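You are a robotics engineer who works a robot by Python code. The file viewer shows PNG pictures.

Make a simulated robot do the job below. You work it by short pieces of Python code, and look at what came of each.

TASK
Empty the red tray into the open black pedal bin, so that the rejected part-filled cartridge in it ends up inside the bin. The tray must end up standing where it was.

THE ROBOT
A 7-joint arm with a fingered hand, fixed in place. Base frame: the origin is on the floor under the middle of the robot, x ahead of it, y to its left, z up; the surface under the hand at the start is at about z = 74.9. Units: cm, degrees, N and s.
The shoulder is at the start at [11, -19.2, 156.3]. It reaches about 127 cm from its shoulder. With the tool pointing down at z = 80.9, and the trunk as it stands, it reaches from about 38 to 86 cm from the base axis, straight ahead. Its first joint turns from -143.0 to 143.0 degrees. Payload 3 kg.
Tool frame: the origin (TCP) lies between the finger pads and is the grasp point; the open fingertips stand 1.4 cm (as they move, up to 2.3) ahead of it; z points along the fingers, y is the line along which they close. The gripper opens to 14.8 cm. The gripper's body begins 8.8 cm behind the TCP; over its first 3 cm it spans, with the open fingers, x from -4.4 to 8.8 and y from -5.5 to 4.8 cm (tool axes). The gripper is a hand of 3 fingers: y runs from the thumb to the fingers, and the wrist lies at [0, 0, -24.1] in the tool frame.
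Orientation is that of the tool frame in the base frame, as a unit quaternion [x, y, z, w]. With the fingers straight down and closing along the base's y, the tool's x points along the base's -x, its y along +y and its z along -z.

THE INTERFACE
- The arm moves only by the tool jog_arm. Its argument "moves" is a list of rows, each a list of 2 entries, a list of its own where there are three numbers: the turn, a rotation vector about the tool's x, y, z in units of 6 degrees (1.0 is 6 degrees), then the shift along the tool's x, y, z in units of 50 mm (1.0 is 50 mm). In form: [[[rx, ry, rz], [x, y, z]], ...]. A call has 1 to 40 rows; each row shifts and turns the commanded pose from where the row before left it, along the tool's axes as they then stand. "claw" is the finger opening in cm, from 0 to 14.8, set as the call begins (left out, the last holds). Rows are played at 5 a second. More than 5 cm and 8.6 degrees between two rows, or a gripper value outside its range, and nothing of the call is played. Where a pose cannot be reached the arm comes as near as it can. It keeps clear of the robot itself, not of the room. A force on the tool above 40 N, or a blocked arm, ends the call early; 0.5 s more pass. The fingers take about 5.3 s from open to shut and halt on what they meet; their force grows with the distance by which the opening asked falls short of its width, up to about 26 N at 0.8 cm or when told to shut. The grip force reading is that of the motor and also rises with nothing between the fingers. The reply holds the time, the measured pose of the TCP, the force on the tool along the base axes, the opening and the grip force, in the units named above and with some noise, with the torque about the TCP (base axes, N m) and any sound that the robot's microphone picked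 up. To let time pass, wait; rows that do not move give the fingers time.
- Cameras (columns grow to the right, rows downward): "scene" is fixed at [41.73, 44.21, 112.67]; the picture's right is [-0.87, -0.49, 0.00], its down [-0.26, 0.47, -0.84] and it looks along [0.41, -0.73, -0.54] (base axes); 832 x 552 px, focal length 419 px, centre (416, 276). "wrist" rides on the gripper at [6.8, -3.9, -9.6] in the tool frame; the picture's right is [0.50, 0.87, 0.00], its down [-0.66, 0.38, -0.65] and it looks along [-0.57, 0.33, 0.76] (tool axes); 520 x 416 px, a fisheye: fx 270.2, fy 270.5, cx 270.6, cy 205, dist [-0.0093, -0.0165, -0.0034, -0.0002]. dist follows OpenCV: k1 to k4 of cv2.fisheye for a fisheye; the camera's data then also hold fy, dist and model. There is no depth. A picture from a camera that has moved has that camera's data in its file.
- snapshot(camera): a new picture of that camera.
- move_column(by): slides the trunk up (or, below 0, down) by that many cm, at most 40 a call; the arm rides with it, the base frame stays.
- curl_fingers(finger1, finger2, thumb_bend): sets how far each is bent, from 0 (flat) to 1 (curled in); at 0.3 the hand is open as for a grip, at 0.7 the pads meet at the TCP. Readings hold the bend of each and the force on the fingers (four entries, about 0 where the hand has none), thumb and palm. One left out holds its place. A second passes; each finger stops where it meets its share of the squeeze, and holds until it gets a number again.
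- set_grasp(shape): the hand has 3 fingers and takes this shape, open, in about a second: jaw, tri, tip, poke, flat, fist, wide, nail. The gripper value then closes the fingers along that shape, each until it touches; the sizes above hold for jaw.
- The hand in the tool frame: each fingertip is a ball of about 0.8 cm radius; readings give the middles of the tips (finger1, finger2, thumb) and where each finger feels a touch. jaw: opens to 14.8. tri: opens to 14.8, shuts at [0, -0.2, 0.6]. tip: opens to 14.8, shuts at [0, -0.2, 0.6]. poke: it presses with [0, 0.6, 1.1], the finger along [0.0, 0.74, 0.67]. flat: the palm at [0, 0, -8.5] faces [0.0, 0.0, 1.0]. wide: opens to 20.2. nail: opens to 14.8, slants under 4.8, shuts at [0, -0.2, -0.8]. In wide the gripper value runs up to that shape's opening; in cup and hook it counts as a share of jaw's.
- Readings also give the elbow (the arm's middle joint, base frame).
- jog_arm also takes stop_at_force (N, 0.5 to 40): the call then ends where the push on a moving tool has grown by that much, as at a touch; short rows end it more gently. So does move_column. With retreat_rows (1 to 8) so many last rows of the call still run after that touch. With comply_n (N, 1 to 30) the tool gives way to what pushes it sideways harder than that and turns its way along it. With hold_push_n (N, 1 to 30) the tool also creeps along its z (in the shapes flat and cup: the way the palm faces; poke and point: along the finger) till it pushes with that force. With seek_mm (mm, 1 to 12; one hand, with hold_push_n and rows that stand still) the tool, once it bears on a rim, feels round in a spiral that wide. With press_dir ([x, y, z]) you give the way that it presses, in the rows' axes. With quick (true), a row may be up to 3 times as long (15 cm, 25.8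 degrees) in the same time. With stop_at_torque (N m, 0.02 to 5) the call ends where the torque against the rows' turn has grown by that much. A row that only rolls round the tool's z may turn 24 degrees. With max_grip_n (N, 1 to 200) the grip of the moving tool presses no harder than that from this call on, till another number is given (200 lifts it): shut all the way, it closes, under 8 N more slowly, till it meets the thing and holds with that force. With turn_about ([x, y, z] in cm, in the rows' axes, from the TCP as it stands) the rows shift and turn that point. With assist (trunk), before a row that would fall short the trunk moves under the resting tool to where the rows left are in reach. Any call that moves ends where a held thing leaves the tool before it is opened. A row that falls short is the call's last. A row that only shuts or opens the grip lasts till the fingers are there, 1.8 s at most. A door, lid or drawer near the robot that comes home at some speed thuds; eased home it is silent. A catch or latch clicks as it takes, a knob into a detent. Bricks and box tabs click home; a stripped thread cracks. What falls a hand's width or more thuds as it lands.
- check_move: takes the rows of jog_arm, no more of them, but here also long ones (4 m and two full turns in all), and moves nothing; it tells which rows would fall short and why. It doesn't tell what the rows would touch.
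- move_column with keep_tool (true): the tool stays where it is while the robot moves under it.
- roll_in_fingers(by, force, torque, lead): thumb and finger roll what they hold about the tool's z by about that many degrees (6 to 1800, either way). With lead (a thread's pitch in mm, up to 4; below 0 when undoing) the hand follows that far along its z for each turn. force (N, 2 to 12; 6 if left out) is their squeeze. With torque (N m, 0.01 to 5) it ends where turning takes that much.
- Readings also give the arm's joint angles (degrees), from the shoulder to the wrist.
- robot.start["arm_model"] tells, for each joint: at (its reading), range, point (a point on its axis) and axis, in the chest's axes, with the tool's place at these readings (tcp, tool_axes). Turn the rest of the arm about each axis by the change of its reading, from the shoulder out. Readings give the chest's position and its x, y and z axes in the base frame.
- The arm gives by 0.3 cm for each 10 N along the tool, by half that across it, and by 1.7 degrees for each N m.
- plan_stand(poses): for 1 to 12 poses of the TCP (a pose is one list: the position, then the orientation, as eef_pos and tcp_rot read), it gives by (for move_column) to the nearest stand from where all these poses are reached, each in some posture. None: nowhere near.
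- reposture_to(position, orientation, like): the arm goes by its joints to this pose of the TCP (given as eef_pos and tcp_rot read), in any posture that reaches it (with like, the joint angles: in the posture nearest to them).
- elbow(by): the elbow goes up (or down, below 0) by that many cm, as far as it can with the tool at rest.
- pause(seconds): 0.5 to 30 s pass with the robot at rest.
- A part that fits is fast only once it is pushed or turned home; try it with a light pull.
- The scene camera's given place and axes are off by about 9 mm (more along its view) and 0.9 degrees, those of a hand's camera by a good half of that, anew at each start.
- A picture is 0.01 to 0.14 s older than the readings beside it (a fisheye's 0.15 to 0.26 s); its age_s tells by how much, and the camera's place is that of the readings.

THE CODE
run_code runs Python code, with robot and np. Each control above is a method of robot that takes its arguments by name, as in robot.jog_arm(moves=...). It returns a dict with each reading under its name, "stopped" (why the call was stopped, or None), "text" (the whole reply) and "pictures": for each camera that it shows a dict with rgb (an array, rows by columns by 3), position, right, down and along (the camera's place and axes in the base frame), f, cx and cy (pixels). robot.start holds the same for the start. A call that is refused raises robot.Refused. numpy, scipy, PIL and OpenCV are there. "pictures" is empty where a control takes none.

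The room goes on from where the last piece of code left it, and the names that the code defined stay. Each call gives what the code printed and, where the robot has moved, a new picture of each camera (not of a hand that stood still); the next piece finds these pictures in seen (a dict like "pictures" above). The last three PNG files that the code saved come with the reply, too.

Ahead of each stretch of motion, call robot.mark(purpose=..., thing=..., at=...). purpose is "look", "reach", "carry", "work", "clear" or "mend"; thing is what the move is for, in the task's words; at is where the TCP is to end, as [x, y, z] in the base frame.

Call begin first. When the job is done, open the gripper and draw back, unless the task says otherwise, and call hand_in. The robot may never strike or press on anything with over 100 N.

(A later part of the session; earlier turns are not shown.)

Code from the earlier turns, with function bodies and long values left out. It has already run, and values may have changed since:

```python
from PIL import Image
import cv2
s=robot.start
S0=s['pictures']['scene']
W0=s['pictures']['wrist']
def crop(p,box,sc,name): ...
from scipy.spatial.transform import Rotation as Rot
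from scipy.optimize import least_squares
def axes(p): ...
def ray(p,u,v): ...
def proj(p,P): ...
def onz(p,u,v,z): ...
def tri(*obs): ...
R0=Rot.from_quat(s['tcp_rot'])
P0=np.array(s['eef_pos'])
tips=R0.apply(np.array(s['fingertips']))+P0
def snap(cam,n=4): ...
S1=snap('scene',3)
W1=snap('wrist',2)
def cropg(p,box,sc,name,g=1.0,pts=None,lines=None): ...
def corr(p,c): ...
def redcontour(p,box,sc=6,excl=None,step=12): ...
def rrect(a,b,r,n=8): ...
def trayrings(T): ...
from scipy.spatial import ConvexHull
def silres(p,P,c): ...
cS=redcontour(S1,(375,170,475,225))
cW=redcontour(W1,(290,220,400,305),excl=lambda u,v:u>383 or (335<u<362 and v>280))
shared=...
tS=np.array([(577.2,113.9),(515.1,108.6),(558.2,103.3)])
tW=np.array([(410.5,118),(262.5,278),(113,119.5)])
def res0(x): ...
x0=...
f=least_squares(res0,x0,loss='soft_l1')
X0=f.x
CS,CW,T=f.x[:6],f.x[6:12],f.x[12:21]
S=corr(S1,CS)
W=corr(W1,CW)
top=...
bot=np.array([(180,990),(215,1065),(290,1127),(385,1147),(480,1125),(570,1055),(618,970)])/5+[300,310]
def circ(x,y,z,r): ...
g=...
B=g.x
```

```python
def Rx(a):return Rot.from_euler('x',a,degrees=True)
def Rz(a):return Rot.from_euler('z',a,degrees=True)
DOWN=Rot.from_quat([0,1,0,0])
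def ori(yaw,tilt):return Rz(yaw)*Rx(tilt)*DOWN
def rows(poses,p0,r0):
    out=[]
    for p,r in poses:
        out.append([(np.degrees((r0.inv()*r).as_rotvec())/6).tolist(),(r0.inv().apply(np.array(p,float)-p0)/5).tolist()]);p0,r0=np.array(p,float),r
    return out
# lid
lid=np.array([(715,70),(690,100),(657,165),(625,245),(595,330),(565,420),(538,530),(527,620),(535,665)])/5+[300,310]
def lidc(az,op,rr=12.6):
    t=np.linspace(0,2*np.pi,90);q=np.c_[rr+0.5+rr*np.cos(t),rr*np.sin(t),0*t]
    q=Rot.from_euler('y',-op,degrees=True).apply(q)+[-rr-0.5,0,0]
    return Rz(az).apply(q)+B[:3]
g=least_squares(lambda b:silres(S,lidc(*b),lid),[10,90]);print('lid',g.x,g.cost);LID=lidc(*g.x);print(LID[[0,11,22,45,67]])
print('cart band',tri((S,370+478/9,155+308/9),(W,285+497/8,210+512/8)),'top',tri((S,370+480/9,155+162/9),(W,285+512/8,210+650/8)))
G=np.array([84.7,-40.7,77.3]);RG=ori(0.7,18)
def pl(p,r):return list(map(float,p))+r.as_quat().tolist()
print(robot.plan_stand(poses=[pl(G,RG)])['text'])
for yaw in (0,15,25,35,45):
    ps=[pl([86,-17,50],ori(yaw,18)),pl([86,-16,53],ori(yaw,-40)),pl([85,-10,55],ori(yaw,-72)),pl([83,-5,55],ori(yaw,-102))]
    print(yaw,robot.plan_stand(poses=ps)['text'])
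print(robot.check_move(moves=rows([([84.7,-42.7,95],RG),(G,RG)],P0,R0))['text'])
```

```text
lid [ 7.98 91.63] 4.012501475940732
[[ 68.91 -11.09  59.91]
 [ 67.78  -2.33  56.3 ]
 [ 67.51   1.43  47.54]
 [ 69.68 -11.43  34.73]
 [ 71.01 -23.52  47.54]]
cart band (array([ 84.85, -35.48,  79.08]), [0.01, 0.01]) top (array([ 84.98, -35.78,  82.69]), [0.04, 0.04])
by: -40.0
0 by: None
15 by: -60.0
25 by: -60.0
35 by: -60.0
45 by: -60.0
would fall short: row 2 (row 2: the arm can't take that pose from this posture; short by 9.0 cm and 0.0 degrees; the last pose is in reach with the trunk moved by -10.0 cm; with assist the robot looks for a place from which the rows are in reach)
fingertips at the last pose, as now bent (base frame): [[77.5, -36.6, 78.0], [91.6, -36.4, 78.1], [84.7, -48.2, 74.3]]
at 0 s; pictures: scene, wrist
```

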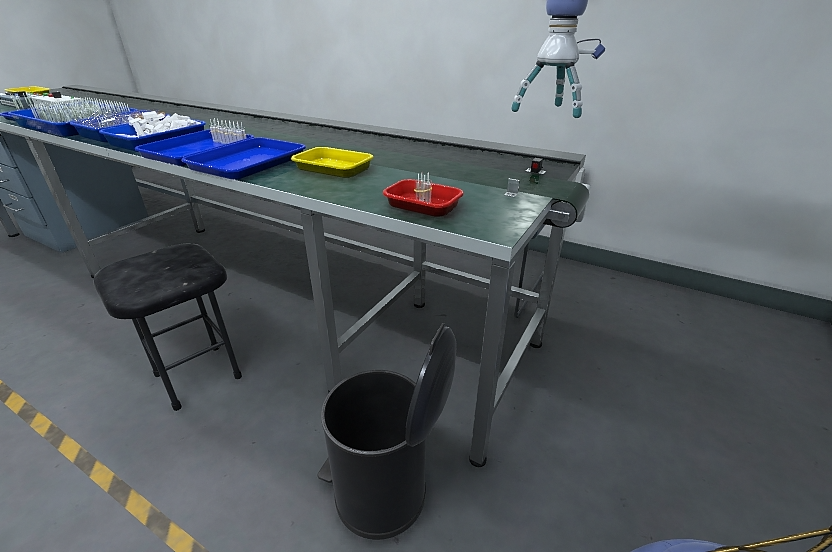

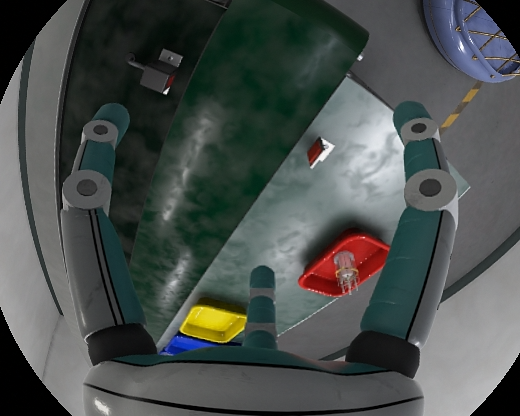

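```python
AM=s['arm_model'];Q0=np.array(AM['at']);AX=np.array(AM['axis']);PT=np.array(AM['point']);RG_=np.array(AM['range'])
CH0=np.array(s['chest position']);CA=np.array(s['chest axes']).T
def fk(q,dz=0):
    R=np.eye(3);t=np.zeros(3);pts=[]
    for i in range(7):
        pts.append(R@PT[i]+t)
        Ri=Rot.from_rotvec(AX[i]*np.radians(q[i]-Q0[i])).as_matrix()
        t=t+R@(PT[i]-Ri@PT[i]);R=R@Ri
    pts.append(R@np.array(AM['tcp'])+t)
    return np.array(pts)@CA.T+CH0+[0,0,dz],Rot.from_matrix(CA@R@np.array(AM['tool_axes']).T)
WN=np.linalg.norm(AX,axis=1)
def ik(p,r,q,dz):
    def e(x):
        P,R=fk(x,dz);return np.r_[P[-1]-p,np.degrees((R*r.inv()).as_rotvec())*.5,(x-q)*WN*.01,(x-RG_.mean(1))/np.ptp(RG_,axis=1)*.25]
    f=least_squares(e,np.clip(q,RG_[:,0]+.01,RG_[:,1]-.01),bounds=(RG_[:,0],RG_[:,1]));return f.x,np.linalg.norm(f.fun[:6])
LIDP=np.vstack([LID.mean(0)+(LID-LID.mean(0))*k+np.array([-3,0,0])*(1-k*k)*m for k in (1,.8,.6,.4,.2) for m in (0,1)])
BINP=circ(*B[:4])
def dbench(P):
    lo=np.array([60,-110,69]);hi=np.array([300,-25.7,75.1]);return np.linalg.norm(np.maximum(0,np.maximum(lo-P,P-hi)),axis=1)
from scipy.spatial.distance import cdist
TRAY_T=RG.inv().apply(np.vstack(trayrings(T))[::3]-G)
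def clear(p,r,q,dz):
    P,_=fk(q,dz)
    arm=np.vstack([np.linspace(P[i],P[i+1],6) for i in range(1,5)])
    hand=r.apply([[0,0,z] for z in (-24,-20,-16,-12)])+p;cam=r.apply([[7,-4,-11]])+p
    A=np.vstack([arm,hand,cam,r.apply(TRAY_T)+p]);rad=np.r_[[6.5]*len(arm),[5.2]*4,2.5,[0]*len(TRAY_T)]
    return np.array([(dbench(A)-rad).min(),(cdist(A,LIDP).min(1)-rad).min(),(cdist(A,BINP).min(1)-rad).min()])
LIP=RG.inv().apply(np.array([84.75,-29.7,78.4])-G);print(LIP)
def pourpose(phi,yaw,zl,off):
    r=ori(yaw,18-phi);lip=np.r_[B[:2]+[1,0],zl]+Rz(yaw).apply([0,off,0]);return lip-r.apply(LIP),r
def sim(path,q=None,show=True):
    q=Q0.copy() if q is None else q
    for i,(p,r,dz) in enumerate(path):
        if i:
            p0,r0,d0=path[i-1]
            for u in (.25,.5,.75):q,e=ik(np.array(p0)*(1-u)+np.array(p)*u,r0*Rot.from_rotvec((r0.inv()*r).as_rotvec()*u),q,d0*(1-u)+dz*u)
        q,e=ik(np.array(p),r,q,dz)
        if show:print(np.array(p).round(1),dz,q.round(0),round(e,1),'elbow',fk(q,dz)[0][3].round(0),'clr',clear(np.array(p),r,q,dz).round(1))
    return q
for yaw in (20,30,40):
    pp=[pourpose(ph,yaw,zl,off) for ph,zl,off in [(0,61,9),(15,57,4),(30,53,1),(45,50,-1),(60,48,-2.5),(75,46,-3),(90,45,-3),(105,45,-3),(120,45,-3)]]
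    a=pp[0][0]+[0,0,32]
    path=[(P0,R0,0),([84.7,-42.2,95],RG,0),([84.7,-42.2,82],RG,-13),(G,RG,-13),(G+[0,0,6],RG,-13),(a,pp[0][1],-13)]+[(p,r,-45) for p,r in pp]
    print(yaw);sim(path)
    print(robot.check_move(moves=rows([(np.array(p)-[0,0,dz],r) for p,r,dz in path[1:]],P0,R0))['text'])
```

```text
[-0.18 10.8   2.35]
20
[ 65.8 -62.4  94.6] 0 [  84.   37.  -36.  -10.   24.  -20. -116.] 0.0 elbow [ 48. -53. 140.] clr [14.6 47.7 65. ]
[ 84.7 -42.2  95. ] 0 [  53.   31.  -20.   -5.   20.  -26. -110.] 0.0 elbow [ 60. -46. 133.] clr [17.8 39.2 59.7]
[ 84.7 -42.2  82. ] -13 [  53.   31.  -20.   -5.   20.  -26. -110.] 0.0 elbow [ 60. -46. 120.] clr [ 4.8 28.3 47. ]
[ 84.7 -40.7  77.3] -13 [  50.   29.  -17.   -4.   16.  -25. -110.] 0.0 elbow [ 60. -44. 116.] clr [ 0.1 23.8 42.1]
[ 84.7 -40.7  83.3] -13 [  55.   32.  -22.   -6.   22.  -26. -108.] 0.0 elbow [ 60. -45. 122.] clr [ 6.1 28.5 48. ]
[ 84.1 -11.1  91.9] -13 [ 48.  37. -34.  -5.  38. -27. -99.] 0.0 elbow [ 62. -27. 128.] clr [20.  30.8 55.6]
[ 84.1 -11.1  59.9] -45 [ 48.  37. -34.  -5.  37. -27. -99.] 0.0 elbow [ 61. -27.  95.] clr [ 2.9  5.5 23.7]
[ 85.8 -15.7  58.8] -45 [ 48.  37. -36.  -4.  23. -27. -93.] 0.0 elbow [ 61. -26.  95.] clr [ 0.8  6.3 20.9]
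[ 86.5 -17.8  57.5] -45 [ 44.  37. -36.  -5.   9. -26. -85.] 0.6 elbow [ 61. -21.  95.] clr [ 1.5  6.8 17.7]
[ 86.7 -18.2  57. ] -45 [ 37.  37. -36.  -8.  -6. -25. -75.] 0.8 elbow [ 61. -15.  95.] clr [ 3.9  7.1 15.4]
[ 86.5 -17.6  57. ] -45 [ 29.  37. -36. -10. -21. -24. -61.] 0.0 elbow [60. -8. 95.] clr [ 7.4  7.3 13.9]
[ 85.8 -15.7  56.3] -45 [ 22.  33. -34. -11. -42. -27. -49.] 0.0 elbow [60. -4. 91.] clr [12.1  7.2 12.6]
[ 84.8 -13.1  56. ] -45 [ 13.  30. -29. -11. -61. -31. -42.] 0.0 elbow [60.  0. 86.] clr [16.3  5.1 11.7]
[ 83.8 -10.4  55.9] -45 [  3.  27. -22. -10. -77. -35. -40.] 0.0 elbow [59.  4. 80.] clr [17.6  3.9 11.7]
[82.9 -7.8 55.1] -45 [-13.  22. -10.  -5. -97. -38. -50.] 0.1 elbow [54.  7. 69.] clr [19.5  2.8 11.8]
would fall short: row 14 (row 14: the arm can't take that pose from this posture; short by 1.9 cm and 10.0 degrees; the last pose is in reach with the trunk moved by -10.0 cm; with assist the robot looks for a place from which the rows are in reach)
fingertips at the last pose, as now bent (base frame): [[76.6, -11.4, 96.2], [89.9, -6.5, 96.2], [82.4, -6.5, 108.2]]
30
[ 65.8 -62.4  94.6] 0 [  84.   37.  -36.  -10.   24.  -20. -116.] 0.0 elbow [ 48. -53. 140.] clr [14.6 47.7 65. ]
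[ 84.7 -42.2  95. ] 0 [  53.   31.  -20.   -5.   20.  -26. -110.] 0.0 elbow [ 60. -46. 133.] clr [17.8 39.2 59.7]
[ 84.7 -42.2  82. ] -13 [  53.   31.  -20.   -5.   20.  -26. -110.] 0.0 elbow [ 60. -46. 120.] clr [ 4.8 28.3 47. ]
[ 84.7 -40.7  77.3] -13 [  50.   29.  -17.   -4.   16.  -25. -110.] 0.0 elbow [ 60. -44. 116.] clr [ 0.1 23.8 42.1]
[ 84.7 -40.7  83.3] -13 [  55.   32.  -22.   -6.   22.  -26. -108.] 0.0 elbow [ 60. -45. 122.] clr [ 6.1 28.5 48. ]
[ 84.4 -11.   91.9] -13 [  44.   36.  -31.   -5.   33.  -28. -108.] 0.0 elbow [ 63. -26. 127.] clr [19.5 30.6 55.6]
[ 84.4 -11.   59.9] -45 [  45.   36.  -31.   -4.   33.  -29. -108.] 0.0 elbow [ 63. -26.  95.] clr [ 2.5  4.7 23.7]
[ 86.9 -15.2  58.8] -45 [  45.   37.  -33.   -5.   21.  -27. -104.] 0.0 elbow [ 62. -25.  95.] clr [ 0.5  6.4 20.9]
[ 88.  -17.1  57.5] -45 [ 44.  37. -36.  -5.   8. -25. -95.] 0.1 elbow [ 61. -21.  95.] clr [ 1.2  7.3 17.7]
[ 88.2 -17.5  57. ] -45 [ 36.  37. -36.  -8.  -7. -23. -83.] 1.0 elbow [ 61. -15.  95.] clr [ 3.4  7.9 15.3]
[ 87.9 -17.   57. ] -45 [ 28.  37. -36. -11. -24. -21. -66.] 0.5 elbow [60. -7. 95.] clr [ 6.6  8.3 13.9]
[ 86.9 -15.2  56.3] -45 [ 22.  35. -36. -13. -43. -24. -49.] 0.0 elbow [58. -3. 92.] clr [11.   7.6 12.5]
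[ 85.5 -12.8  56. ] -45 [ 17.  31. -33. -13. -63. -29. -38.] 0.0 elbow [58.  0. 87.] clr [15.8  4.6 11.7]
[ 84.1 -10.3  55.9] -45 [  9.  27. -27. -13. -79. -34. -33.] 0.0 elbow [58.  3. 82.] clr [17.2  2.4 11.7]
[82.7 -7.9 55.1] -45 [ -1.  24. -19. -11. -96. -38. -34.] 0.0 elbow [56.  5. 75.] clr [18.9  0.7 11.8]
would fall short: row 10 (row 10: joint 2, 3 at its end (1 is at the shoulder); short by 0.6 cm and 12.0 degrees; another posture of the arm reaches the last pose; with assist the robot looks for a place from which the rows are in reach)
fingertips at the last pose, as now bent (base frame): [[77.1, -12.6, 96.2], [89.4, -5.4, 96.2], [82.0, -6.8, 108.2]]
40
[ 65.8 -62.4  94.6] 0 [  84.   37.  -36.  -10.   24.  -20. -116.] 0.0 elbow [ 48. -53. 140.] clr [14.6 47.7 65. ]
[ 84.7 -42.2  95. ] 0 [  53.   31.  -20.   -5.   20.  -26. -110.] 0.0 elbow [ 60. -46. 133.] clr [17.8 39.2 59.7]
[ 84.7 -42.2  82. ] -13 [  53.   31.  -20.   -5.   20.  -26. -110.] 0.0 elbow [ 60. -46. 120.] clr [ 4.8 28.3 47. ]
[ 84.7 -40.7  77.3] -13 [  50.   29.  -17.   -4.   16.  -25. -110.] 0.0 elbow [ 60. -44. 116.] clr [ 0.1 23.8 42.1]
[ 84.7 -40.7  83.3] -13 [  55.   32.  -22.   -6.   22.  -26. -108.] 0.0 elbow [ 60. -45. 122.] clr [ 6.1 28.5 48. ]
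[ 84.7 -10.8  91.9] -13 [  41.   35.  -29.   -4.   29.  -30. -117.] 0.0 elbow [ 64. -25. 126.] clr [19.  30.5 55.6]
[ 84.7 -10.8  59.9] -45 [  41.   35.  -29.   -4.   29.  -30. -117.] 0.0 elbow [ 64. -25.  94.] clr [ 2.4  4.3 23.8]
[ 87.9 -14.6  58.8] -45 [  42.   36.  -31.   -4.   18.  -28. -113.] 0.0 elbow [ 63. -24.  94.] clr [ 0.6  6.8 21. ]
[ 89.3 -16.2  57.5] -45 [  43.   36.  -36.   -5.    6.  -25. -104.] 0.0 elbow [ 61. -21.  94.] clr [ 1.2  8.2 17.8]
[ 89.6 -16.6  57. ] -45 [ 37.  37. -36.  -8.  -7. -22. -92.] 1.2 elbow [ 61. -15.  95.] clr [ 3.2  9.  15.3]
[ 89.2 -16.1  57. ] -45 [ 27.  37. -36. -12. -27. -19. -70.] 1.2 elbow [60. -7. 95.] clr [ 6.   9.5 13.9]
[ 87.9 -14.6  56.3] -45 [ 15.  35. -33. -17. -53. -19. -41.] 0.0 elbow [58.  1. 94.] clr [10.   7.5 12.6]
[ 86.1 -12.4  56. ] -45 [ 14.  32. -33. -16. -67. -25. -30.] 0.0 elbow [57.  2. 89.] clr [14.4  4.3 11.7]
[ 84.2 -10.2  55.9] -45 [ 10.  29. -30. -16. -82. -31. -24.] 0.0 elbow [57.  4. 84.] clr [16.9  1.4 11.7]
[82.5 -8.1 55.1] -45 [  3.  25. -23. -14. -98. -37. -23.] 0.0 elbow [57.  4. 77.] clr [18.4 -0.6 11.8]
would fall short: row 9, 10, 11, 12, 13, 14 (row 9: joint 2, 3 at its end (1 is at the shoulder); short by 0.1 cm and 3.0 degrees; another posture of the arm reaches the last pose; with assist the robot looks for a place from which the rows are in reach)
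fingertips at the last pose, as now bent (base frame): [[77.8, -13.6, 96.2], [88.7, -4.5, 96.2], [81.6, -7.1, 108.2]]
at 0 s; pictures: scene, wrist
```

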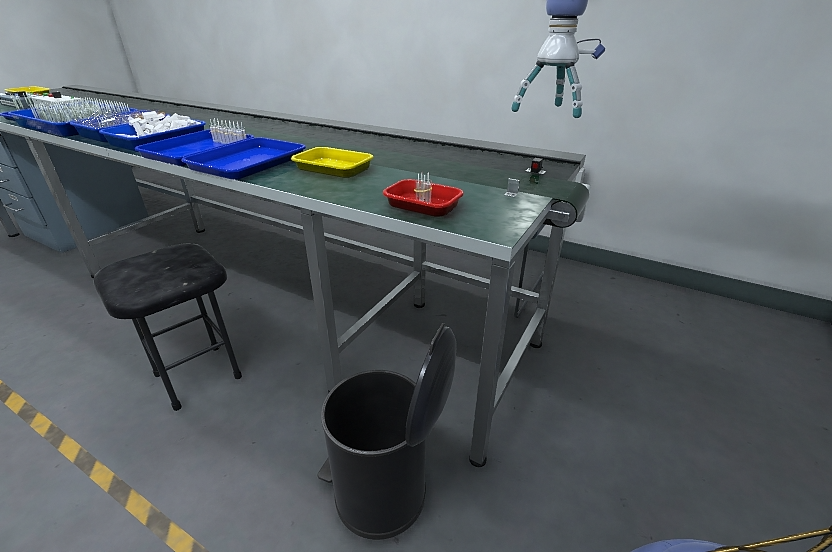

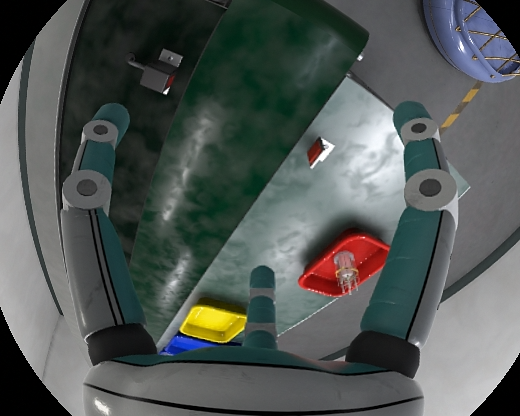

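```python
def mkpour(y0,y1,dzl=0):
    return [pourpose(ph,y0+(y1-y0)*ph/120,zl+dzl,off) for ph,zl,off in [(0,67,11),(15,63,7),(30,58.5,3),(45,54.5,0),(60,51.5,-2),(75,49.5,-3),(90,48.5,-3),(105,48.5,-3),(112,48.7,-3),(120,49,-3)]]
for y0,y1,tr in [(10,25,-38),(10,25,-44),(10,30,-50),(0,30,-44)]:
    pp=mkpour(y0,y1)
    a=pp[0][0]+[0,0,-13-tr]
    path=[(P0,R0,0),([84.7,-42.2,95],RG,0),(G,RG,-13),(G+[0,0,6],RG,-13),(a,pp[0][1],-13)]+[(p,r,tr) for p,r in pp]
    print(y0,y1,tr);sim(path)
    print(robot.check_move(moves=rows([(np.array(p)-[0,0,dz],r) for p,r,dz in path[1:]],P0,R0))['text'])
```

```text
lbow [ 48. -53. 140.] clr [14.6 47.7 65. ]
[ 84.7 -42.2  95. ] 0 [  53.   31.  -20.   -5.   20.  -26. -110.] 0.0 elbow [ 60. -46. 133.] clr [17.8 39.2 59.7]
[ 84.7 -40.7  77.3] -13 [  50.   29.  -17.   -4.   16.  -25. -110.] 0.0 elbow [ 60. -44. 116.] clr [ 0.1 23.8 42.1]
[ 84.7 -40.7  83.3] -13 [  55.   32.  -22.   -6.   22.  -26. -108.] 0.0 elbow [ 60. -45. 122.] clr [ 6.1 28.5 48. ]
[83.4 -9.2 90.9] -13 [ 50.  37. -36.  -5.  39. -25. -88.] 0.2 elbow [ 61. -26. 127.] clr [21.3 30.  54.6]
[83.4 -9.2 65.9] -38 [ 50.  37. -36.  -5.  39. -25. -88.] 0.2 elbow [ 61. -26. 102.] clr [ 5.7  8.8 29.6]
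[ 84.2 -13.   64.8] -38 [ 46.  37. -36.  -5.  24. -26. -83.] 0.7 elbow [ 61. -24. 102.] clr [ 4.3  7.4 26.5]
[ 85.1 -16.1  63. ] -38 [ 42.  37. -36.  -6.   9. -25. -78.] 0.6 elbow [ 61. -19. 102.] clr [ 3.9  6.5 23.1]
[ 85.7 -17.5  61.5] -38 [ 35.  37. -36.  -8.  -7. -24. -69.] 0.0 elbow [ 61. -14. 101.] clr [ 5.2  6.8 19.8]
[ 86.  -17.3  60.5] -38 [ 28.  34. -34.  -9. -29. -25. -57.] 0.0 elbow [61. -9. 98.] clr [ 8.   7.  17.4]
[ 85.7 -15.7  59.8] -38 [ 21.  31. -31. -10. -49. -28. -47.] 0.0 elbow [60. -4. 94.] clr [11.8  7.2 15.9]
[ 84.9 -13.1  59.5] -38 [ 12.  28. -27. -10. -67. -31. -41.] 0.0 elbow [60.  0. 90.] clr [13.5  7.2 14.9]
[ 83.9 -10.4  59.4] -38 [  2.  25. -20.  -9. -83. -35. -39.] 0.0 elbow [58.  4. 84.] clr [15.   5.2 15. ]
[83.4 -9.2 59.3] -38 [ -4.  24. -16.  -8. -91. -36. -40.] 0.0 elbow [56.  5. 80.] clr [15.6  4.4 15.2]
[82.8 -7.8 59.1] -38 [ -15.   21.   -9.   -4. -101.  -36.  -48.] 0.1 elbow [52.  6. 74.] clr [16.5  3.4 15.5]
would fall short: row 13, 14 (row 13: the arm can't take that pose from this posture; short by 0.3 cm and 2.0 degrees; the last pose is in reach with the trunk moved by -5.0 cm; with assist the robot looks for a place from which the rows are in reach)
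fingertips at the last pose, as now bent (base frame): [[76.8, -12.0, 93.2], [89.7, -6.0, 93.2], [82.2, -6.6, 105.2]]
10 25 -44
[ 65.8 -62.4  94.6] 0 [  84.   37.  -36.  -10.   24.  -20. -116.] 0.0 elbow [ 48. -53. 140.] clr [14.6 47.7 65. ]
[ 84.7 -42.2  95. ] 0 [  53.   31.  -20.   -5.   20.  -26. -110.] 0.0 elbow [ 60. -46. 133.] clr [17.8 39.2 59.7]
[ 84.7 -40.7  77.3] -13 [  50.   29.  -17.   -4.   16.  -25. -110.] 0.0 elbow [ 60. -44. 116.] clr [ 0.1 23.8 42.1]
[ 84.7 -40.7  83.3] -13 [  55.   32.  -22.   -6.   22.  -26. -108.] 0.0 elbow [ 60. -45. 122.] clr [ 6.1 28.5 48. ]
[83.4 -9.2 96.9] -13 [ 52.  37. -36.  -2.  38. -29. -82.] 1.3 elbow [ 60. -28. 127.] clr [25.6 35.8 60.6]
[83.4 -9.2 65.9] -44 [ 52.  37. -36.  -2.  38. -29. -82.] 1.3 elbow [ 60. -28.  96.] clr [ 5.7  8.8 29.6]
[ 84.2 -13.   64.8] -44 [ 49.  37. -36.  -2.  24. -31. -80.] 1.8 elbow [ 61. -25.  96.] clr [ 4.3  7.4 26.5]
[ 85.1 -16.1  63. ] -44 [ 44.  37. -36.  -3.   9. -30. -78.] 2.2 elbow [ 61. -21.  96.] clr [ 3.9  6.5 23.1]
[ 85.7 -17.5  61.5] -44 [ 37.  37. -36.  -6.  -5. -28. -73.] 2.1 elbow [ 61. -16.  96.] clr [ 5.2  6.8 19.8]
[ 86.  -17.3  60.5] -44 [ 29.  37. -36.  -9. -19. -26. -62.] 0.9 elbow [60. -9. 96.] clr [ 8.   7.  17.4]
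[ 85.7 -15.7  59.8] -44 [ 23.  35. -35. -11. -37. -27. -51.] 0.0 elbow [59. -4. 94.] clr [11.8  7.2 15.9]
[ 84.9 -13.1  59.5] -44 [ 15.  31. -31. -11. -56. -31. -42.] 0.0 elbow [59.  0. 89.] clr [13.5  7.2 14.9]
[ 83.9 -10.4  59.4] -44 [  7.  28. -26. -11. -74. -35. -38.] 0.0 elbow [58.  3. 84.] clr [15.   5.2 15. ]
[83.4 -9.2 59.3] -44 [  3.  27. -23. -11. -82. -37. -37.] 0.0 elbow [58.  5. 81.] clr [15.6  4.4 15.2]
[82.8 -7.8 59.1] -44 [ -2.  25. -19. -11. -91. -38. -37.] 0.0 elbow [57.  6. 78.] clr [16.5  3.4 15.5]
would fall short: row 8 (row 8: joint 2, 3 at its end (1 is at the shoulder); short by 1.6 cm and 12.0 degrees; another posture of the arm reaches the last pose; with assist the robot looks for a place from which the rows are in reach)
fingertips at the last pose, as now bent (base frame): [[76.8, -12.0, 99.2], [89.7, -6.0, 99.2], [82.2, -6.6, 111.2]]
10 30 -50
[ 65.8 -62.4  94.6] 0 [  84.   37.  -36.  -10.   24.  -20. -116.] 0.0 elbow [ 48. -53. 140.] clr [14.6 47.7 65. ]
[ 84.7 -42.2  95. ] 0 [  53.   31.  -20.   -5.   20.  -26. -110.] 0.0 elbow [ 60. -46. 133.] clr [17.8 39.2 59.7]
[ 84.7 -40.7  77.3] -13 [  50.   29.  -17.   -4.   16.  -25. -110.] 0.0 elbow [ 60. -44. 116.] clr [ 0.1 23.8 42.1]
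[ 84.7 -40.7  83.3] -13 [  55.   32.  -22.   -6.   22.  -26. -108.] 0.0 elbow [ 60. -45. 122.] clr [ 6.1 28.5 48. ]
[ 83.4  -9.2 102.9] -13 [ 53.  29. -36.   8.  18. -39. -72.] 0.1 elbow [ 59. -28. 117.] clr [30.5 41.7 66.6]
[83.4 -9.2 65.9] -50 [ 53.  29. -36.   8.  18. -39. -72.] 0.1 elbow [ 59. -28.  80.] clr [-1.3  8.8 29.6]
[ 84.3 -13.   64.8] -50 [ 50.  32. -36.   6.   9. -39. -77.] 1.2 elbow [ 60. -26.  83.] clr [ 1.3  7.3 26.5]
[ 85.3 -16.1  63. ] -50 [ 47.  31. -36.   5.  -8. -39. -83.] 2.2 elbow [ 60. -23.  82.] clr [ 1.3  6.5 23.2]
[ 86.  -17.4  61.5] -50 [  37.   21.  -36.   12.  -62.  -39. -109.] 1.3 elbow [ 55. -10.  71.] clr [ 5.1  6.9 19.8]
[ 86.3 -17.2  60.5] -50 [  32.   20.  -36.   11.  -78.  -37. -109.] 0.0 elbow [53. -6. 70.] clr [ 7.8  7.2 17.4]
[ 86.1 -15.6  59.8] -50 [  24.   17.  -33.   11.  -95.  -34. -108.] 0.0 elbow [50. -2. 67.] clr [11.4  7.5 15.9]
[ 85.2 -13.   59.5] -50 [  15.   16.  -29.   11. -108.  -31. -103.] 0.0 elbow [47.  2. 63.] clr [13.4  6.9 14.9]
[ 84.  -10.3  59.4] -50 [   6.   15.  -23.   10. -118.  -30.  -95.] 0.0 elbow [44.  4. 59.] clr [14.8  4.7 15. ]
[83.4 -9.2 59.3] -50 [   0.   15.  -20.   10. -122.  -30.  -91.] 0.0 elbow [43.  5. 57.] clr [15.4  3.6 15.2]
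[82.7 -7.9 59.1] -50 [  -5.   14.  -16.    9. -125.  -30.  -86.] 0.0 elbow [43.  4. 55.] clr [16.1  2.4 15.5]
would fall short: row 7, 8, 9, 10, 11, 12, 13, 14 (row 7: joint 3, 6 at its end (1 is at the shoulder); short by 1.3 cm and 5.0 degrees; another posture of the arm reaches the last pose; with assist the robot looks for a place from which the rows are in reach)
fingertips at the last pose, as now bent (base frame): [[77.1, -12.5, 105.2], [89.4, -5.4, 105.2], [81.9, -6.7, 117.2]]
0 30 -44
[ 65.8 -62.4  94.6] 0 [  84.   37.  -36.  -10.   24.  -20. -116.] 0.0 elbow [ 48. -53. 140.] clr [14.6 47.7 65. ]
[ 84.7 -42.2  95. ] 0 [  53.   31.  -20.   -5.   20.  -26. -110.] 0.0 elbow [ 60. -46. 133.] clr [17.8 39.2 59.7]
[ 84.7 -40.7  77.3] -13 [  50.   29.  -17.   -4.   16.  -25. -110.] 0.0 elbow [ 60. -44. 116.] clr [ 0.1 23.8 42.1]
[ 84.7 -40.7  83.3] -13 [  55.   32.  -22.   -6.   22.  -26. -108.] 0.0 elbow [ 60. -45. 122.] clr [ 6.1 28.5 48. ]
[83.4 -9.2 96.9] -13 [ 52.  37. -36.  -2.  38. -29. -72.] 2.3 elbow [ 60. -28. 127.] clr [26.2 36.  60.6]
[83.4 -9.2 65.9] -44 [ 52.  37. -36.  -2.  38. -29. -72.] 2.3 elbow [ 60. -28.  96.] clr [ 6.8  9.4 29.6]
[ 83.7 -13.1  64.8] -44 [ 49.  37. -36.  -2.  24. -31. -72.] 2.4 elbow [ 61. -26.  96.] clr [ 5.1  7.9 26.5]
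[ 84.3 -16.2  63. ] -44 [ 44.  37. -36.  -3.  10. -31. -72.] 2.4 elbow [ 61. -21.  96.] clr [ 4.5  6.5 23.1]
[ 85.1 -17.6  61.5] -44 [ 37.  37. -36.  -6.  -5. -29. -69.] 1.9 elbow [ 61. -16.  96.] clr [ 5.6  6.6 19.8]
[ 85.6 -17.4  60.5] -44 [ 30.  37. -36.  -9. -18. -27. -61.] 0.7 elbow [60. -9. 96.] clr [ 8.2  6.8 17.4]
[ 85.7 -15.8  59.8] -44 [ 23.  35. -35. -11. -37. -28. -51.] 0.0 elbow [59. -4. 93.] clr [11.9  7.2 15.9]
[ 85.  -13.   59.5] -44 [ 16.  31. -32. -11. -57. -31. -43.] 0.0 elbow [59.  0. 89.] clr [13.5  7.1 14.9]
[ 84.  -10.3  59.4] -44 [ 10.  28. -28. -12. -74. -34. -36.] 0.0 elbow [58.  3. 84.] clr [14.8  4.8 15. ]
[83.4 -9.2 59.3] -44 [  6.  27. -25. -12. -82. -36. -34.] 0.0 elbow [58.  4. 82.] clr [15.4  3.7 15.2]
[82.7 -7.9 59.1] -44 [  2.  26. -22. -12. -91. -38. -32.] 0.0 elbow [57.  5. 79.] clr [16.1  2.4 15.5]
would fall short: row 4, 5, 6, 7 (row 4: joint 2, 3 at its end (1 is at the shoulder); short by 6.1 cm and 0.0 degrees; another posture of the arm reaches the last pose; with assist the robot looks for a place from which the rows are in reach)
fingertips at the last pose, as now bent (base frame): [[77.1, -12.6, 99.2], [89.4, -5.4, 99.2], [82.0, -6.8, 111.3]]
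at 0 s; pictures: scene, wrist
```

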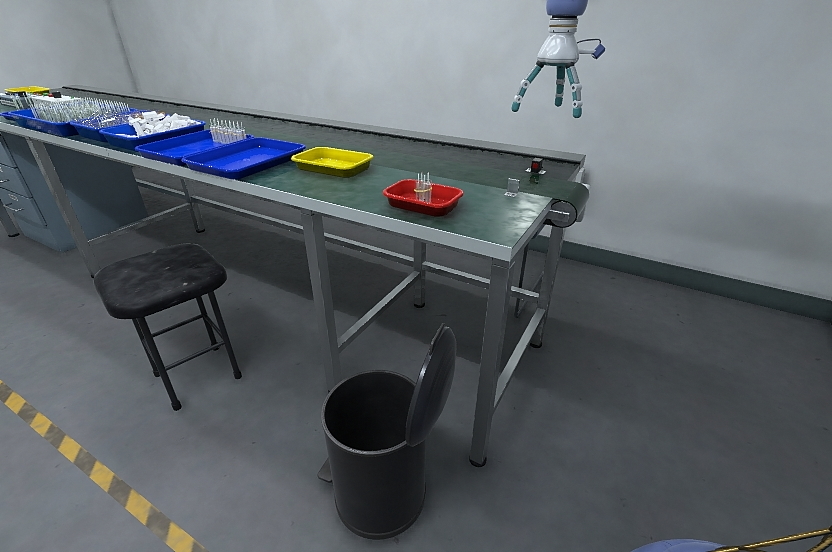

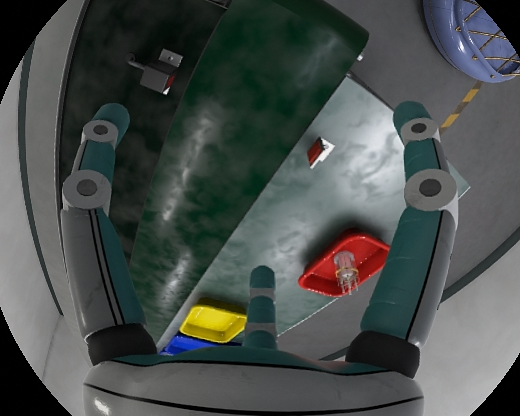

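```python
from scipy.interpolate import PchipInterpolator
from scipy.spatial.transform import RotationSpline
last=s
def cur():return np.array(last['eef_pos'],float),Rot.from_quat(last['tcp_rot'])
def show(r):
    global last;last=r
    print({k:r.get(k) for k in ('stopped','time','eef_pos','contact_force','ft_torque','width','finger_force','fingertips','finger forces','joint angles','elbow','trunk travel left (down, up)')})
    print('yaw,pitch,tilt',(Rot.from_quat(r['tcp_rot'])*DOWN.inv()).as_euler('ZYX',degrees=True))
    return r
def smooth(way,n,start=None,ramp=.3):
    way=[start or cur()]+[(np.array(p,float),r) for p,r in way]
    d=[0]+[max(np.linalg.norm(b[0]-a[0]),np.degrees((a[1].inv()*b[1]).magnitude())*.35,1e-3) for a,b in zip(way,way[1:])]
    u=np.cumsum(d);u/=u[-1]
    pi=PchipInterpolator(u,[w[0] for w in way]);r0=way[0][1];ri=PchipInterpolator(u,[(r0.inv()*w[1]).as_rotvec() for w in way])
    t=(np.arange(n)+.5)/n;v=np.sin(np.clip(np.minimum(t,1-t)/ramp,0,1)*np.pi/2)**1.3;ss=np.cumsum(v)/v.sum()
    return [(pi(x),r0*Rot.from_rotvec(ri(x))) for x in ss]
def go(way,n,**kw):return show(robot.jog_arm(moves=rows(smooth(way,n),*cur()),**kw))
robot.mark(purpose='reach',thing='red tray',at=[84.7,-42.5,83.0])
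go([([84.7,-42.5,94.6],RG)],14,claw=4.0)
Wa=snap('wrist',2);Sa=snap('scene',2);ra=last
cropg(Sa,(370,40,530,235),5,'a.png',0.8)
```

```text
{'stopped': None, 'time': 4.2, 'eef_pos': [84.47, -42.51, 94.73], 'contact_force': [0.0, 0.3, 0.2], 'ft_torque': [0.03, -0.01, 0.06], 'width': 4.15, 'finger_force': 0.0, 'fingertips': [[2.45, 1.36, 0.48], [-2.44, 1.45, 0.48], [-0.02, -2.83, 0.61]], 'finger forces': [0.0, 0.1, 0.0, 0.1, 0.1, 0.0], 'joint angles': [49.2, 27.1, -16.4, 0.7, 12.4, -30.2, -107.4], 'elbow': [59.79, -45.78, 130.37], 'trunk travel left (down, up)': [-68.1, 20.9]}
yaw,pitch,tilt [ 0.7   0.01 17.95]
at 4 s; pictures: scene, wrist, a.png
```

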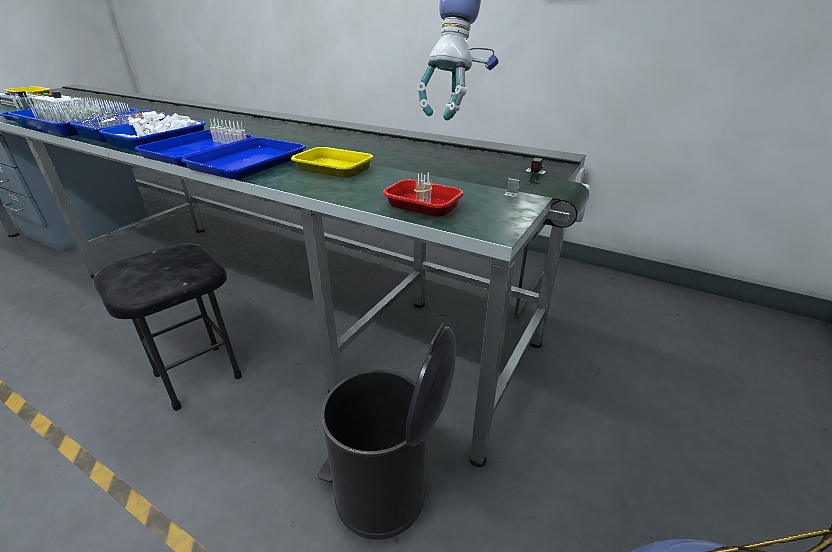

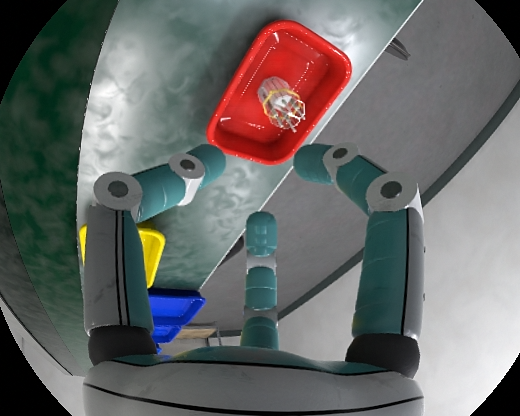

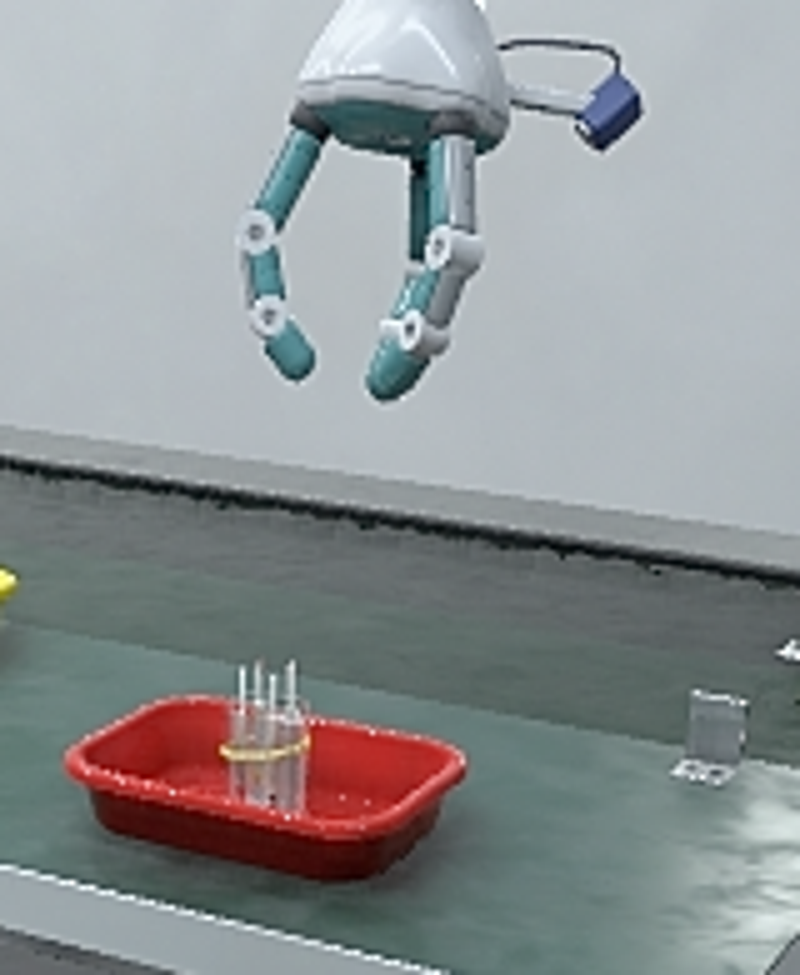

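```python
show(robot.move_column(by=-12.5))
Wb=snap('wrist',2);Sb=snap('scene',2);rb=last
cWa=redcontour(Wa,(195,10,365,175),step=30,excl=lambda u,v:(u<230 and v>138))
def res1(x):
    P=np.vstack(trayrings(x[12:21]))
    return np.r_[res0(x),silres(corr(Wa,x[6:12]),P,cWa)/1.5]
f=least_squares(res1,X0,loss='soft_l1');X1=f.x
print(f.cost,f.x[:6],f.x[6:12],f.x[12:21],sep='\n')
CS,CW,T=f.x[:6],f.x[6:12],f.x[12:21]
def tipsof(r):return Rot.from_quat(r['tcp_rot']).apply(np.array(r['fingertips']))+r['eef_pos']
cropg(Wa,(180,0,380,200),5,'a.png',pts=cWa,lines=[proj(corr(Wa,CW),trayrings(T)[i]) for i in (0,5)])
cropg(Wb,(130,0,480,330),3,'b.png',pts=proj(corr(Wb,CW),tipsof(rb)),lines=[proj(corr(Wb,CW),trayrings(T)[i]) for i in (0,5)])
cropg(Sb,(370,110,490,230),8,'c.png',0.8,pts=proj(corr(Sb,CS),tipsof(rb)))
```

```text
{'stopped': None, 'time': 6.2, 'eef_pos': [84.43, -42.45, 82.2], 'contact_force': [0.6, 0.6, 0.2], 'ft_torque': [0.01, 0.0, 0.06], 'width': 4.15, 'finger_force': 0.1, 'fingertips': [[2.45, 1.36, 0.48], [-2.44, 1.45, 0.48], [-0.02, -2.83, 0.61]], 'finger forces': [0.0, 0.1, 0.0, 0.0, 0.1, 0.0], 'joint angles': [48.7, 27.1, -16.1, 0.7, 12.4, -30.2, -107.6], 'elbow': [59.89, -45.83, 117.78], 'trunk travel left (down, up)': [-55.6, 33.4]}
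yaw,pitch,tilt [ 0.7   0.01 17.95]
9.74167593449631
[-0.02  0.31 -0.82 -0.74  0.25  0.59]
[ 0.34  0.1  -0.97  0.12 -0.09  0.21]
[ 84.82 -35.34   0.4   75.15   8.39   6.     3.01   3.41   1.4 ]
at 6 s; pictures: scene, wrist, a.png, b.png, c.png
```

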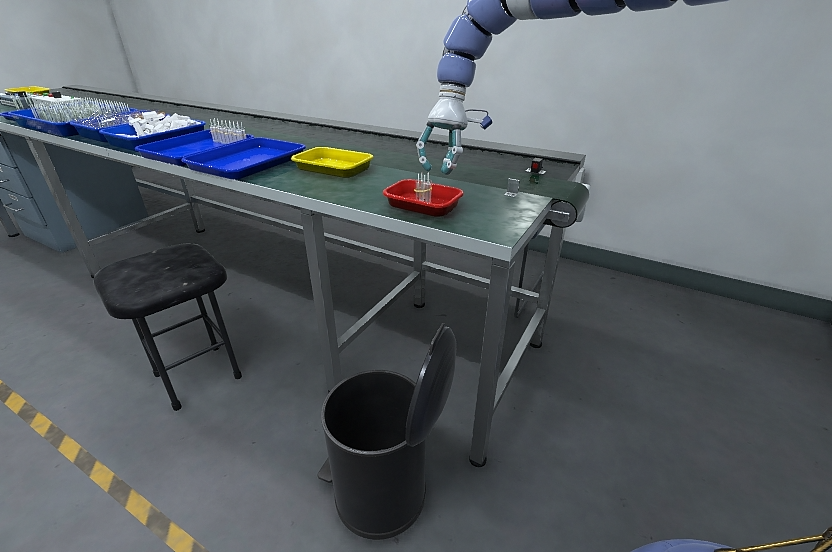

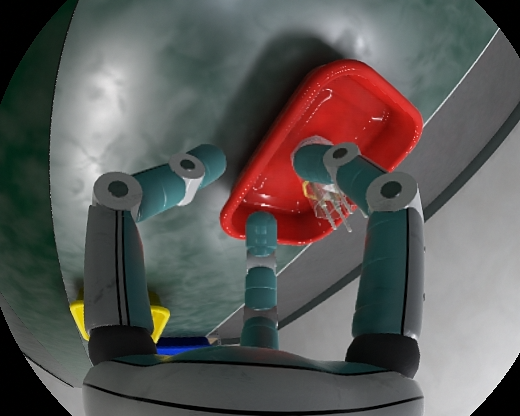

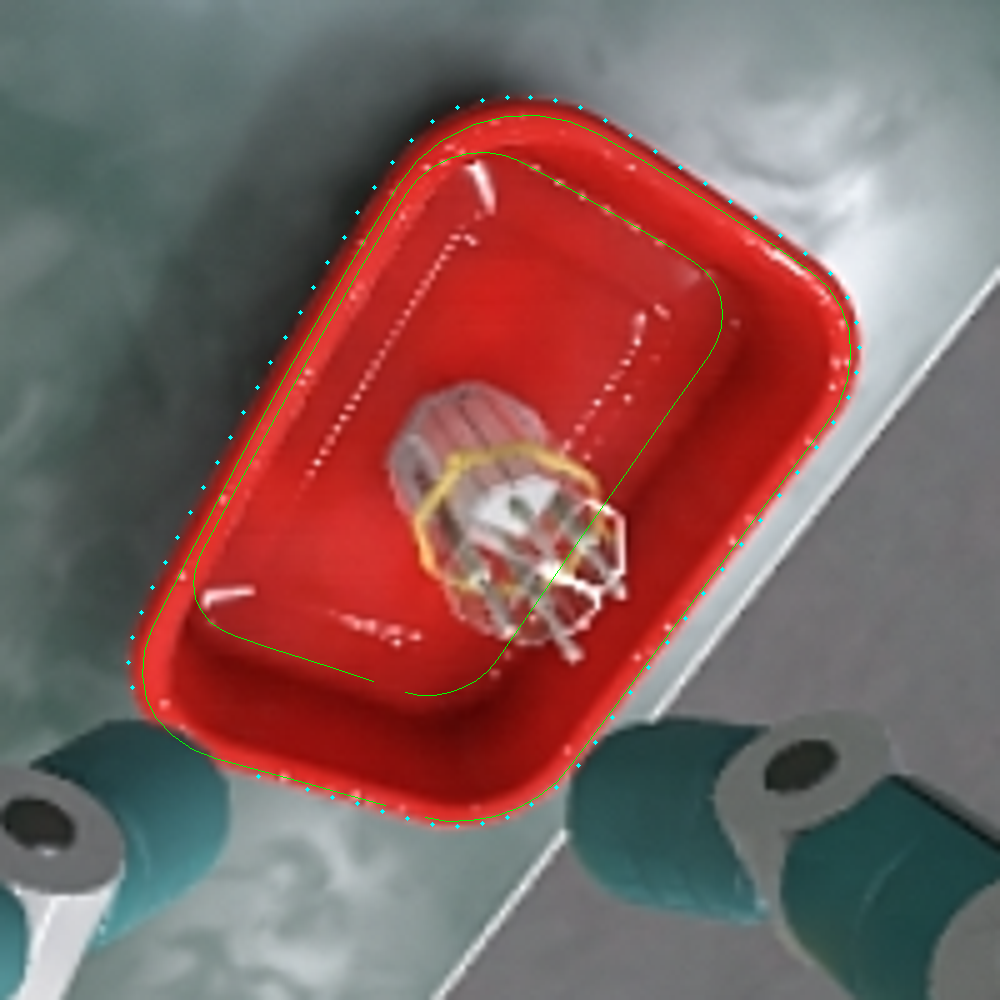

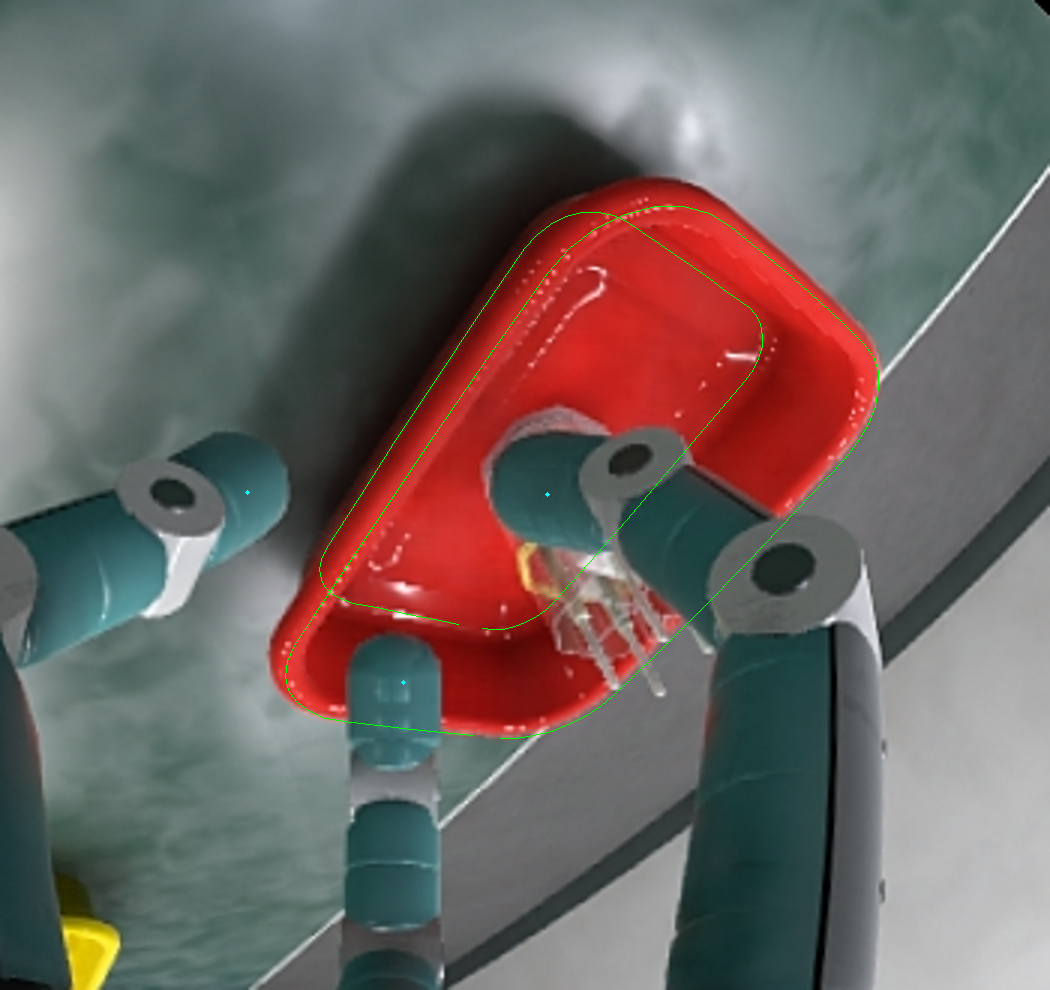

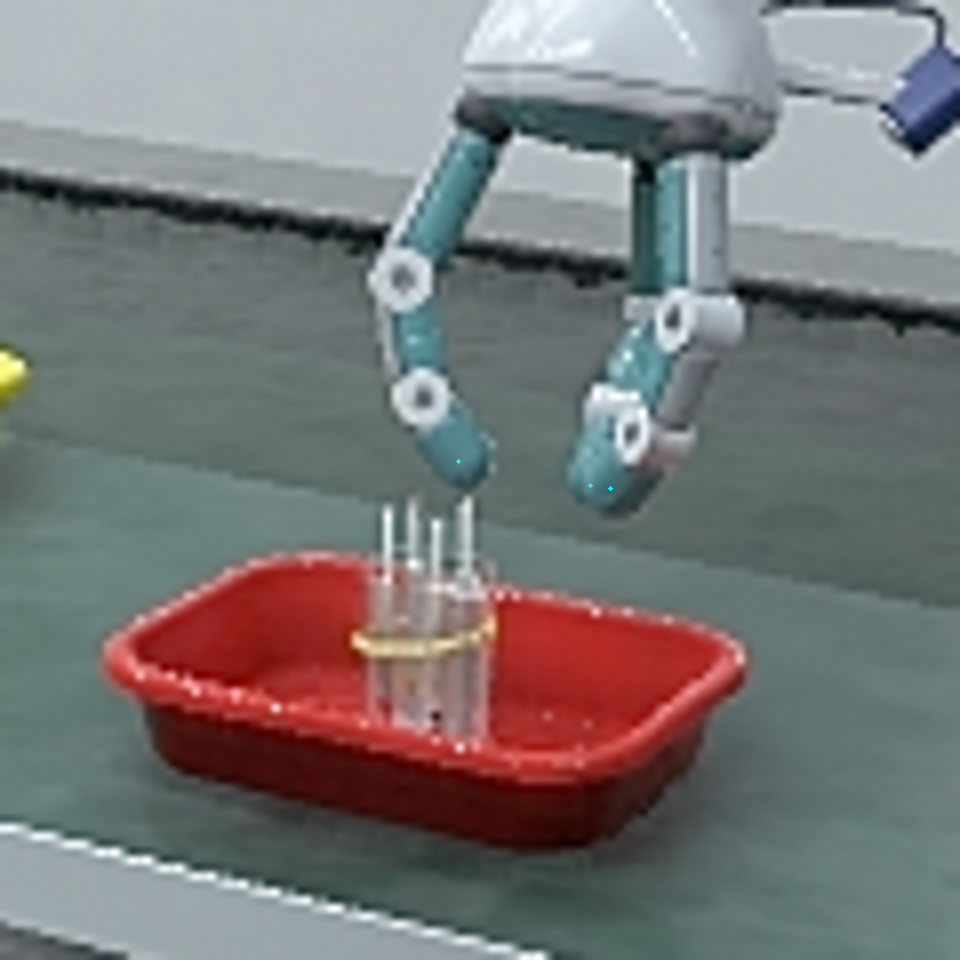

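```python
cWb=redcontour(Wb,(205,50,435,255),step=40,excl=lambda u,v:(243<u<280 and v>200) or (u>315 and v>160))
def res2(x):
    P=np.vstack(trayrings(x[12:21]))
    return np.r_[res1(x),silres(corr(Wb,x[6:12]),P,cWb)/1.5,(proj(corr(Wb,x[6:12]),tipsof(rb))-np.array([(311,162.5),(261.5,226.5),(208.5,162)])).ravel()/2]
f=least_squares(res2,X1,loss='soft_l1');X2=f.x
print(f.cost,f.x[:6],f.x[6:12],f.x[12:21],sep='\n')
CS,CW,T=f.x[:6],f.x[6:12],f.x[12:21]
RG=ori(T[2],18);G=np.array([T[0]+.03,T[1]-T[5]+1.03,T[3]+T[7]-1.07]);print(G)
assert np.linalg.norm(G-[84.85,-40.3,77.5])<.5
robot.mark(purpose='reach',thing='red tray',at=G.round(1).tolist())
go([(G+[0,-.45,1.8],RG),(G,RG)],9,claw=3.0,stop_at_force=5)
Wc=snap('wrist',2);Sc=snap('scene',2);rc=last
cropg(Wc,(130,0,480,330),3,'b.png',lines=[proj(corr(Wc,CW),trayrings(T)[i]) for i in (0,)])
cropg(Sc,(370,110,490,230),8,'c.png',0.8)
```

```text
17.786855189663303
[ 0.01  0.39 -1.23 -0.6   0.23  0.85]
[ 0.5   0.23 -0.98 -0.21  0.19  0.49]
[ 84.83 -35.29   0.63  75.02   8.44   6.03   3.     3.29   1.25]
[ 84.86 -40.3   77.25]
{'stopped': None, 'time': 9.2, 'eef_pos': [85.03, -40.37, 77.1], 'contact_force': [-0.6, 0.4, -0.4], 'ft_torque': [-0.02, 0.02, -0.01], 'width': 2.98, 'finger_force': 0.0, 'fingertips': [[1.95, 1.14, 0.61], [-1.94, 1.08, 0.59], [0.07, -2.27, 0.63]], 'finger forces': [0.1, 0.1, 0.1, 0.0, 0.0, 0.1], 'joint angles': [41.7, 25.6, -12.3, 1.1, 11.5, -29.2, -109.1], 'elbow': [60.81, -43.78, 114.07], 'trunk travel left (down, up)': [-55.6, 33.4]}
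yaw,pitch,tilt [ 0.57 -0.09 17.94]
at 9 s; pictures: scene, wrist, b.png, c.png
```

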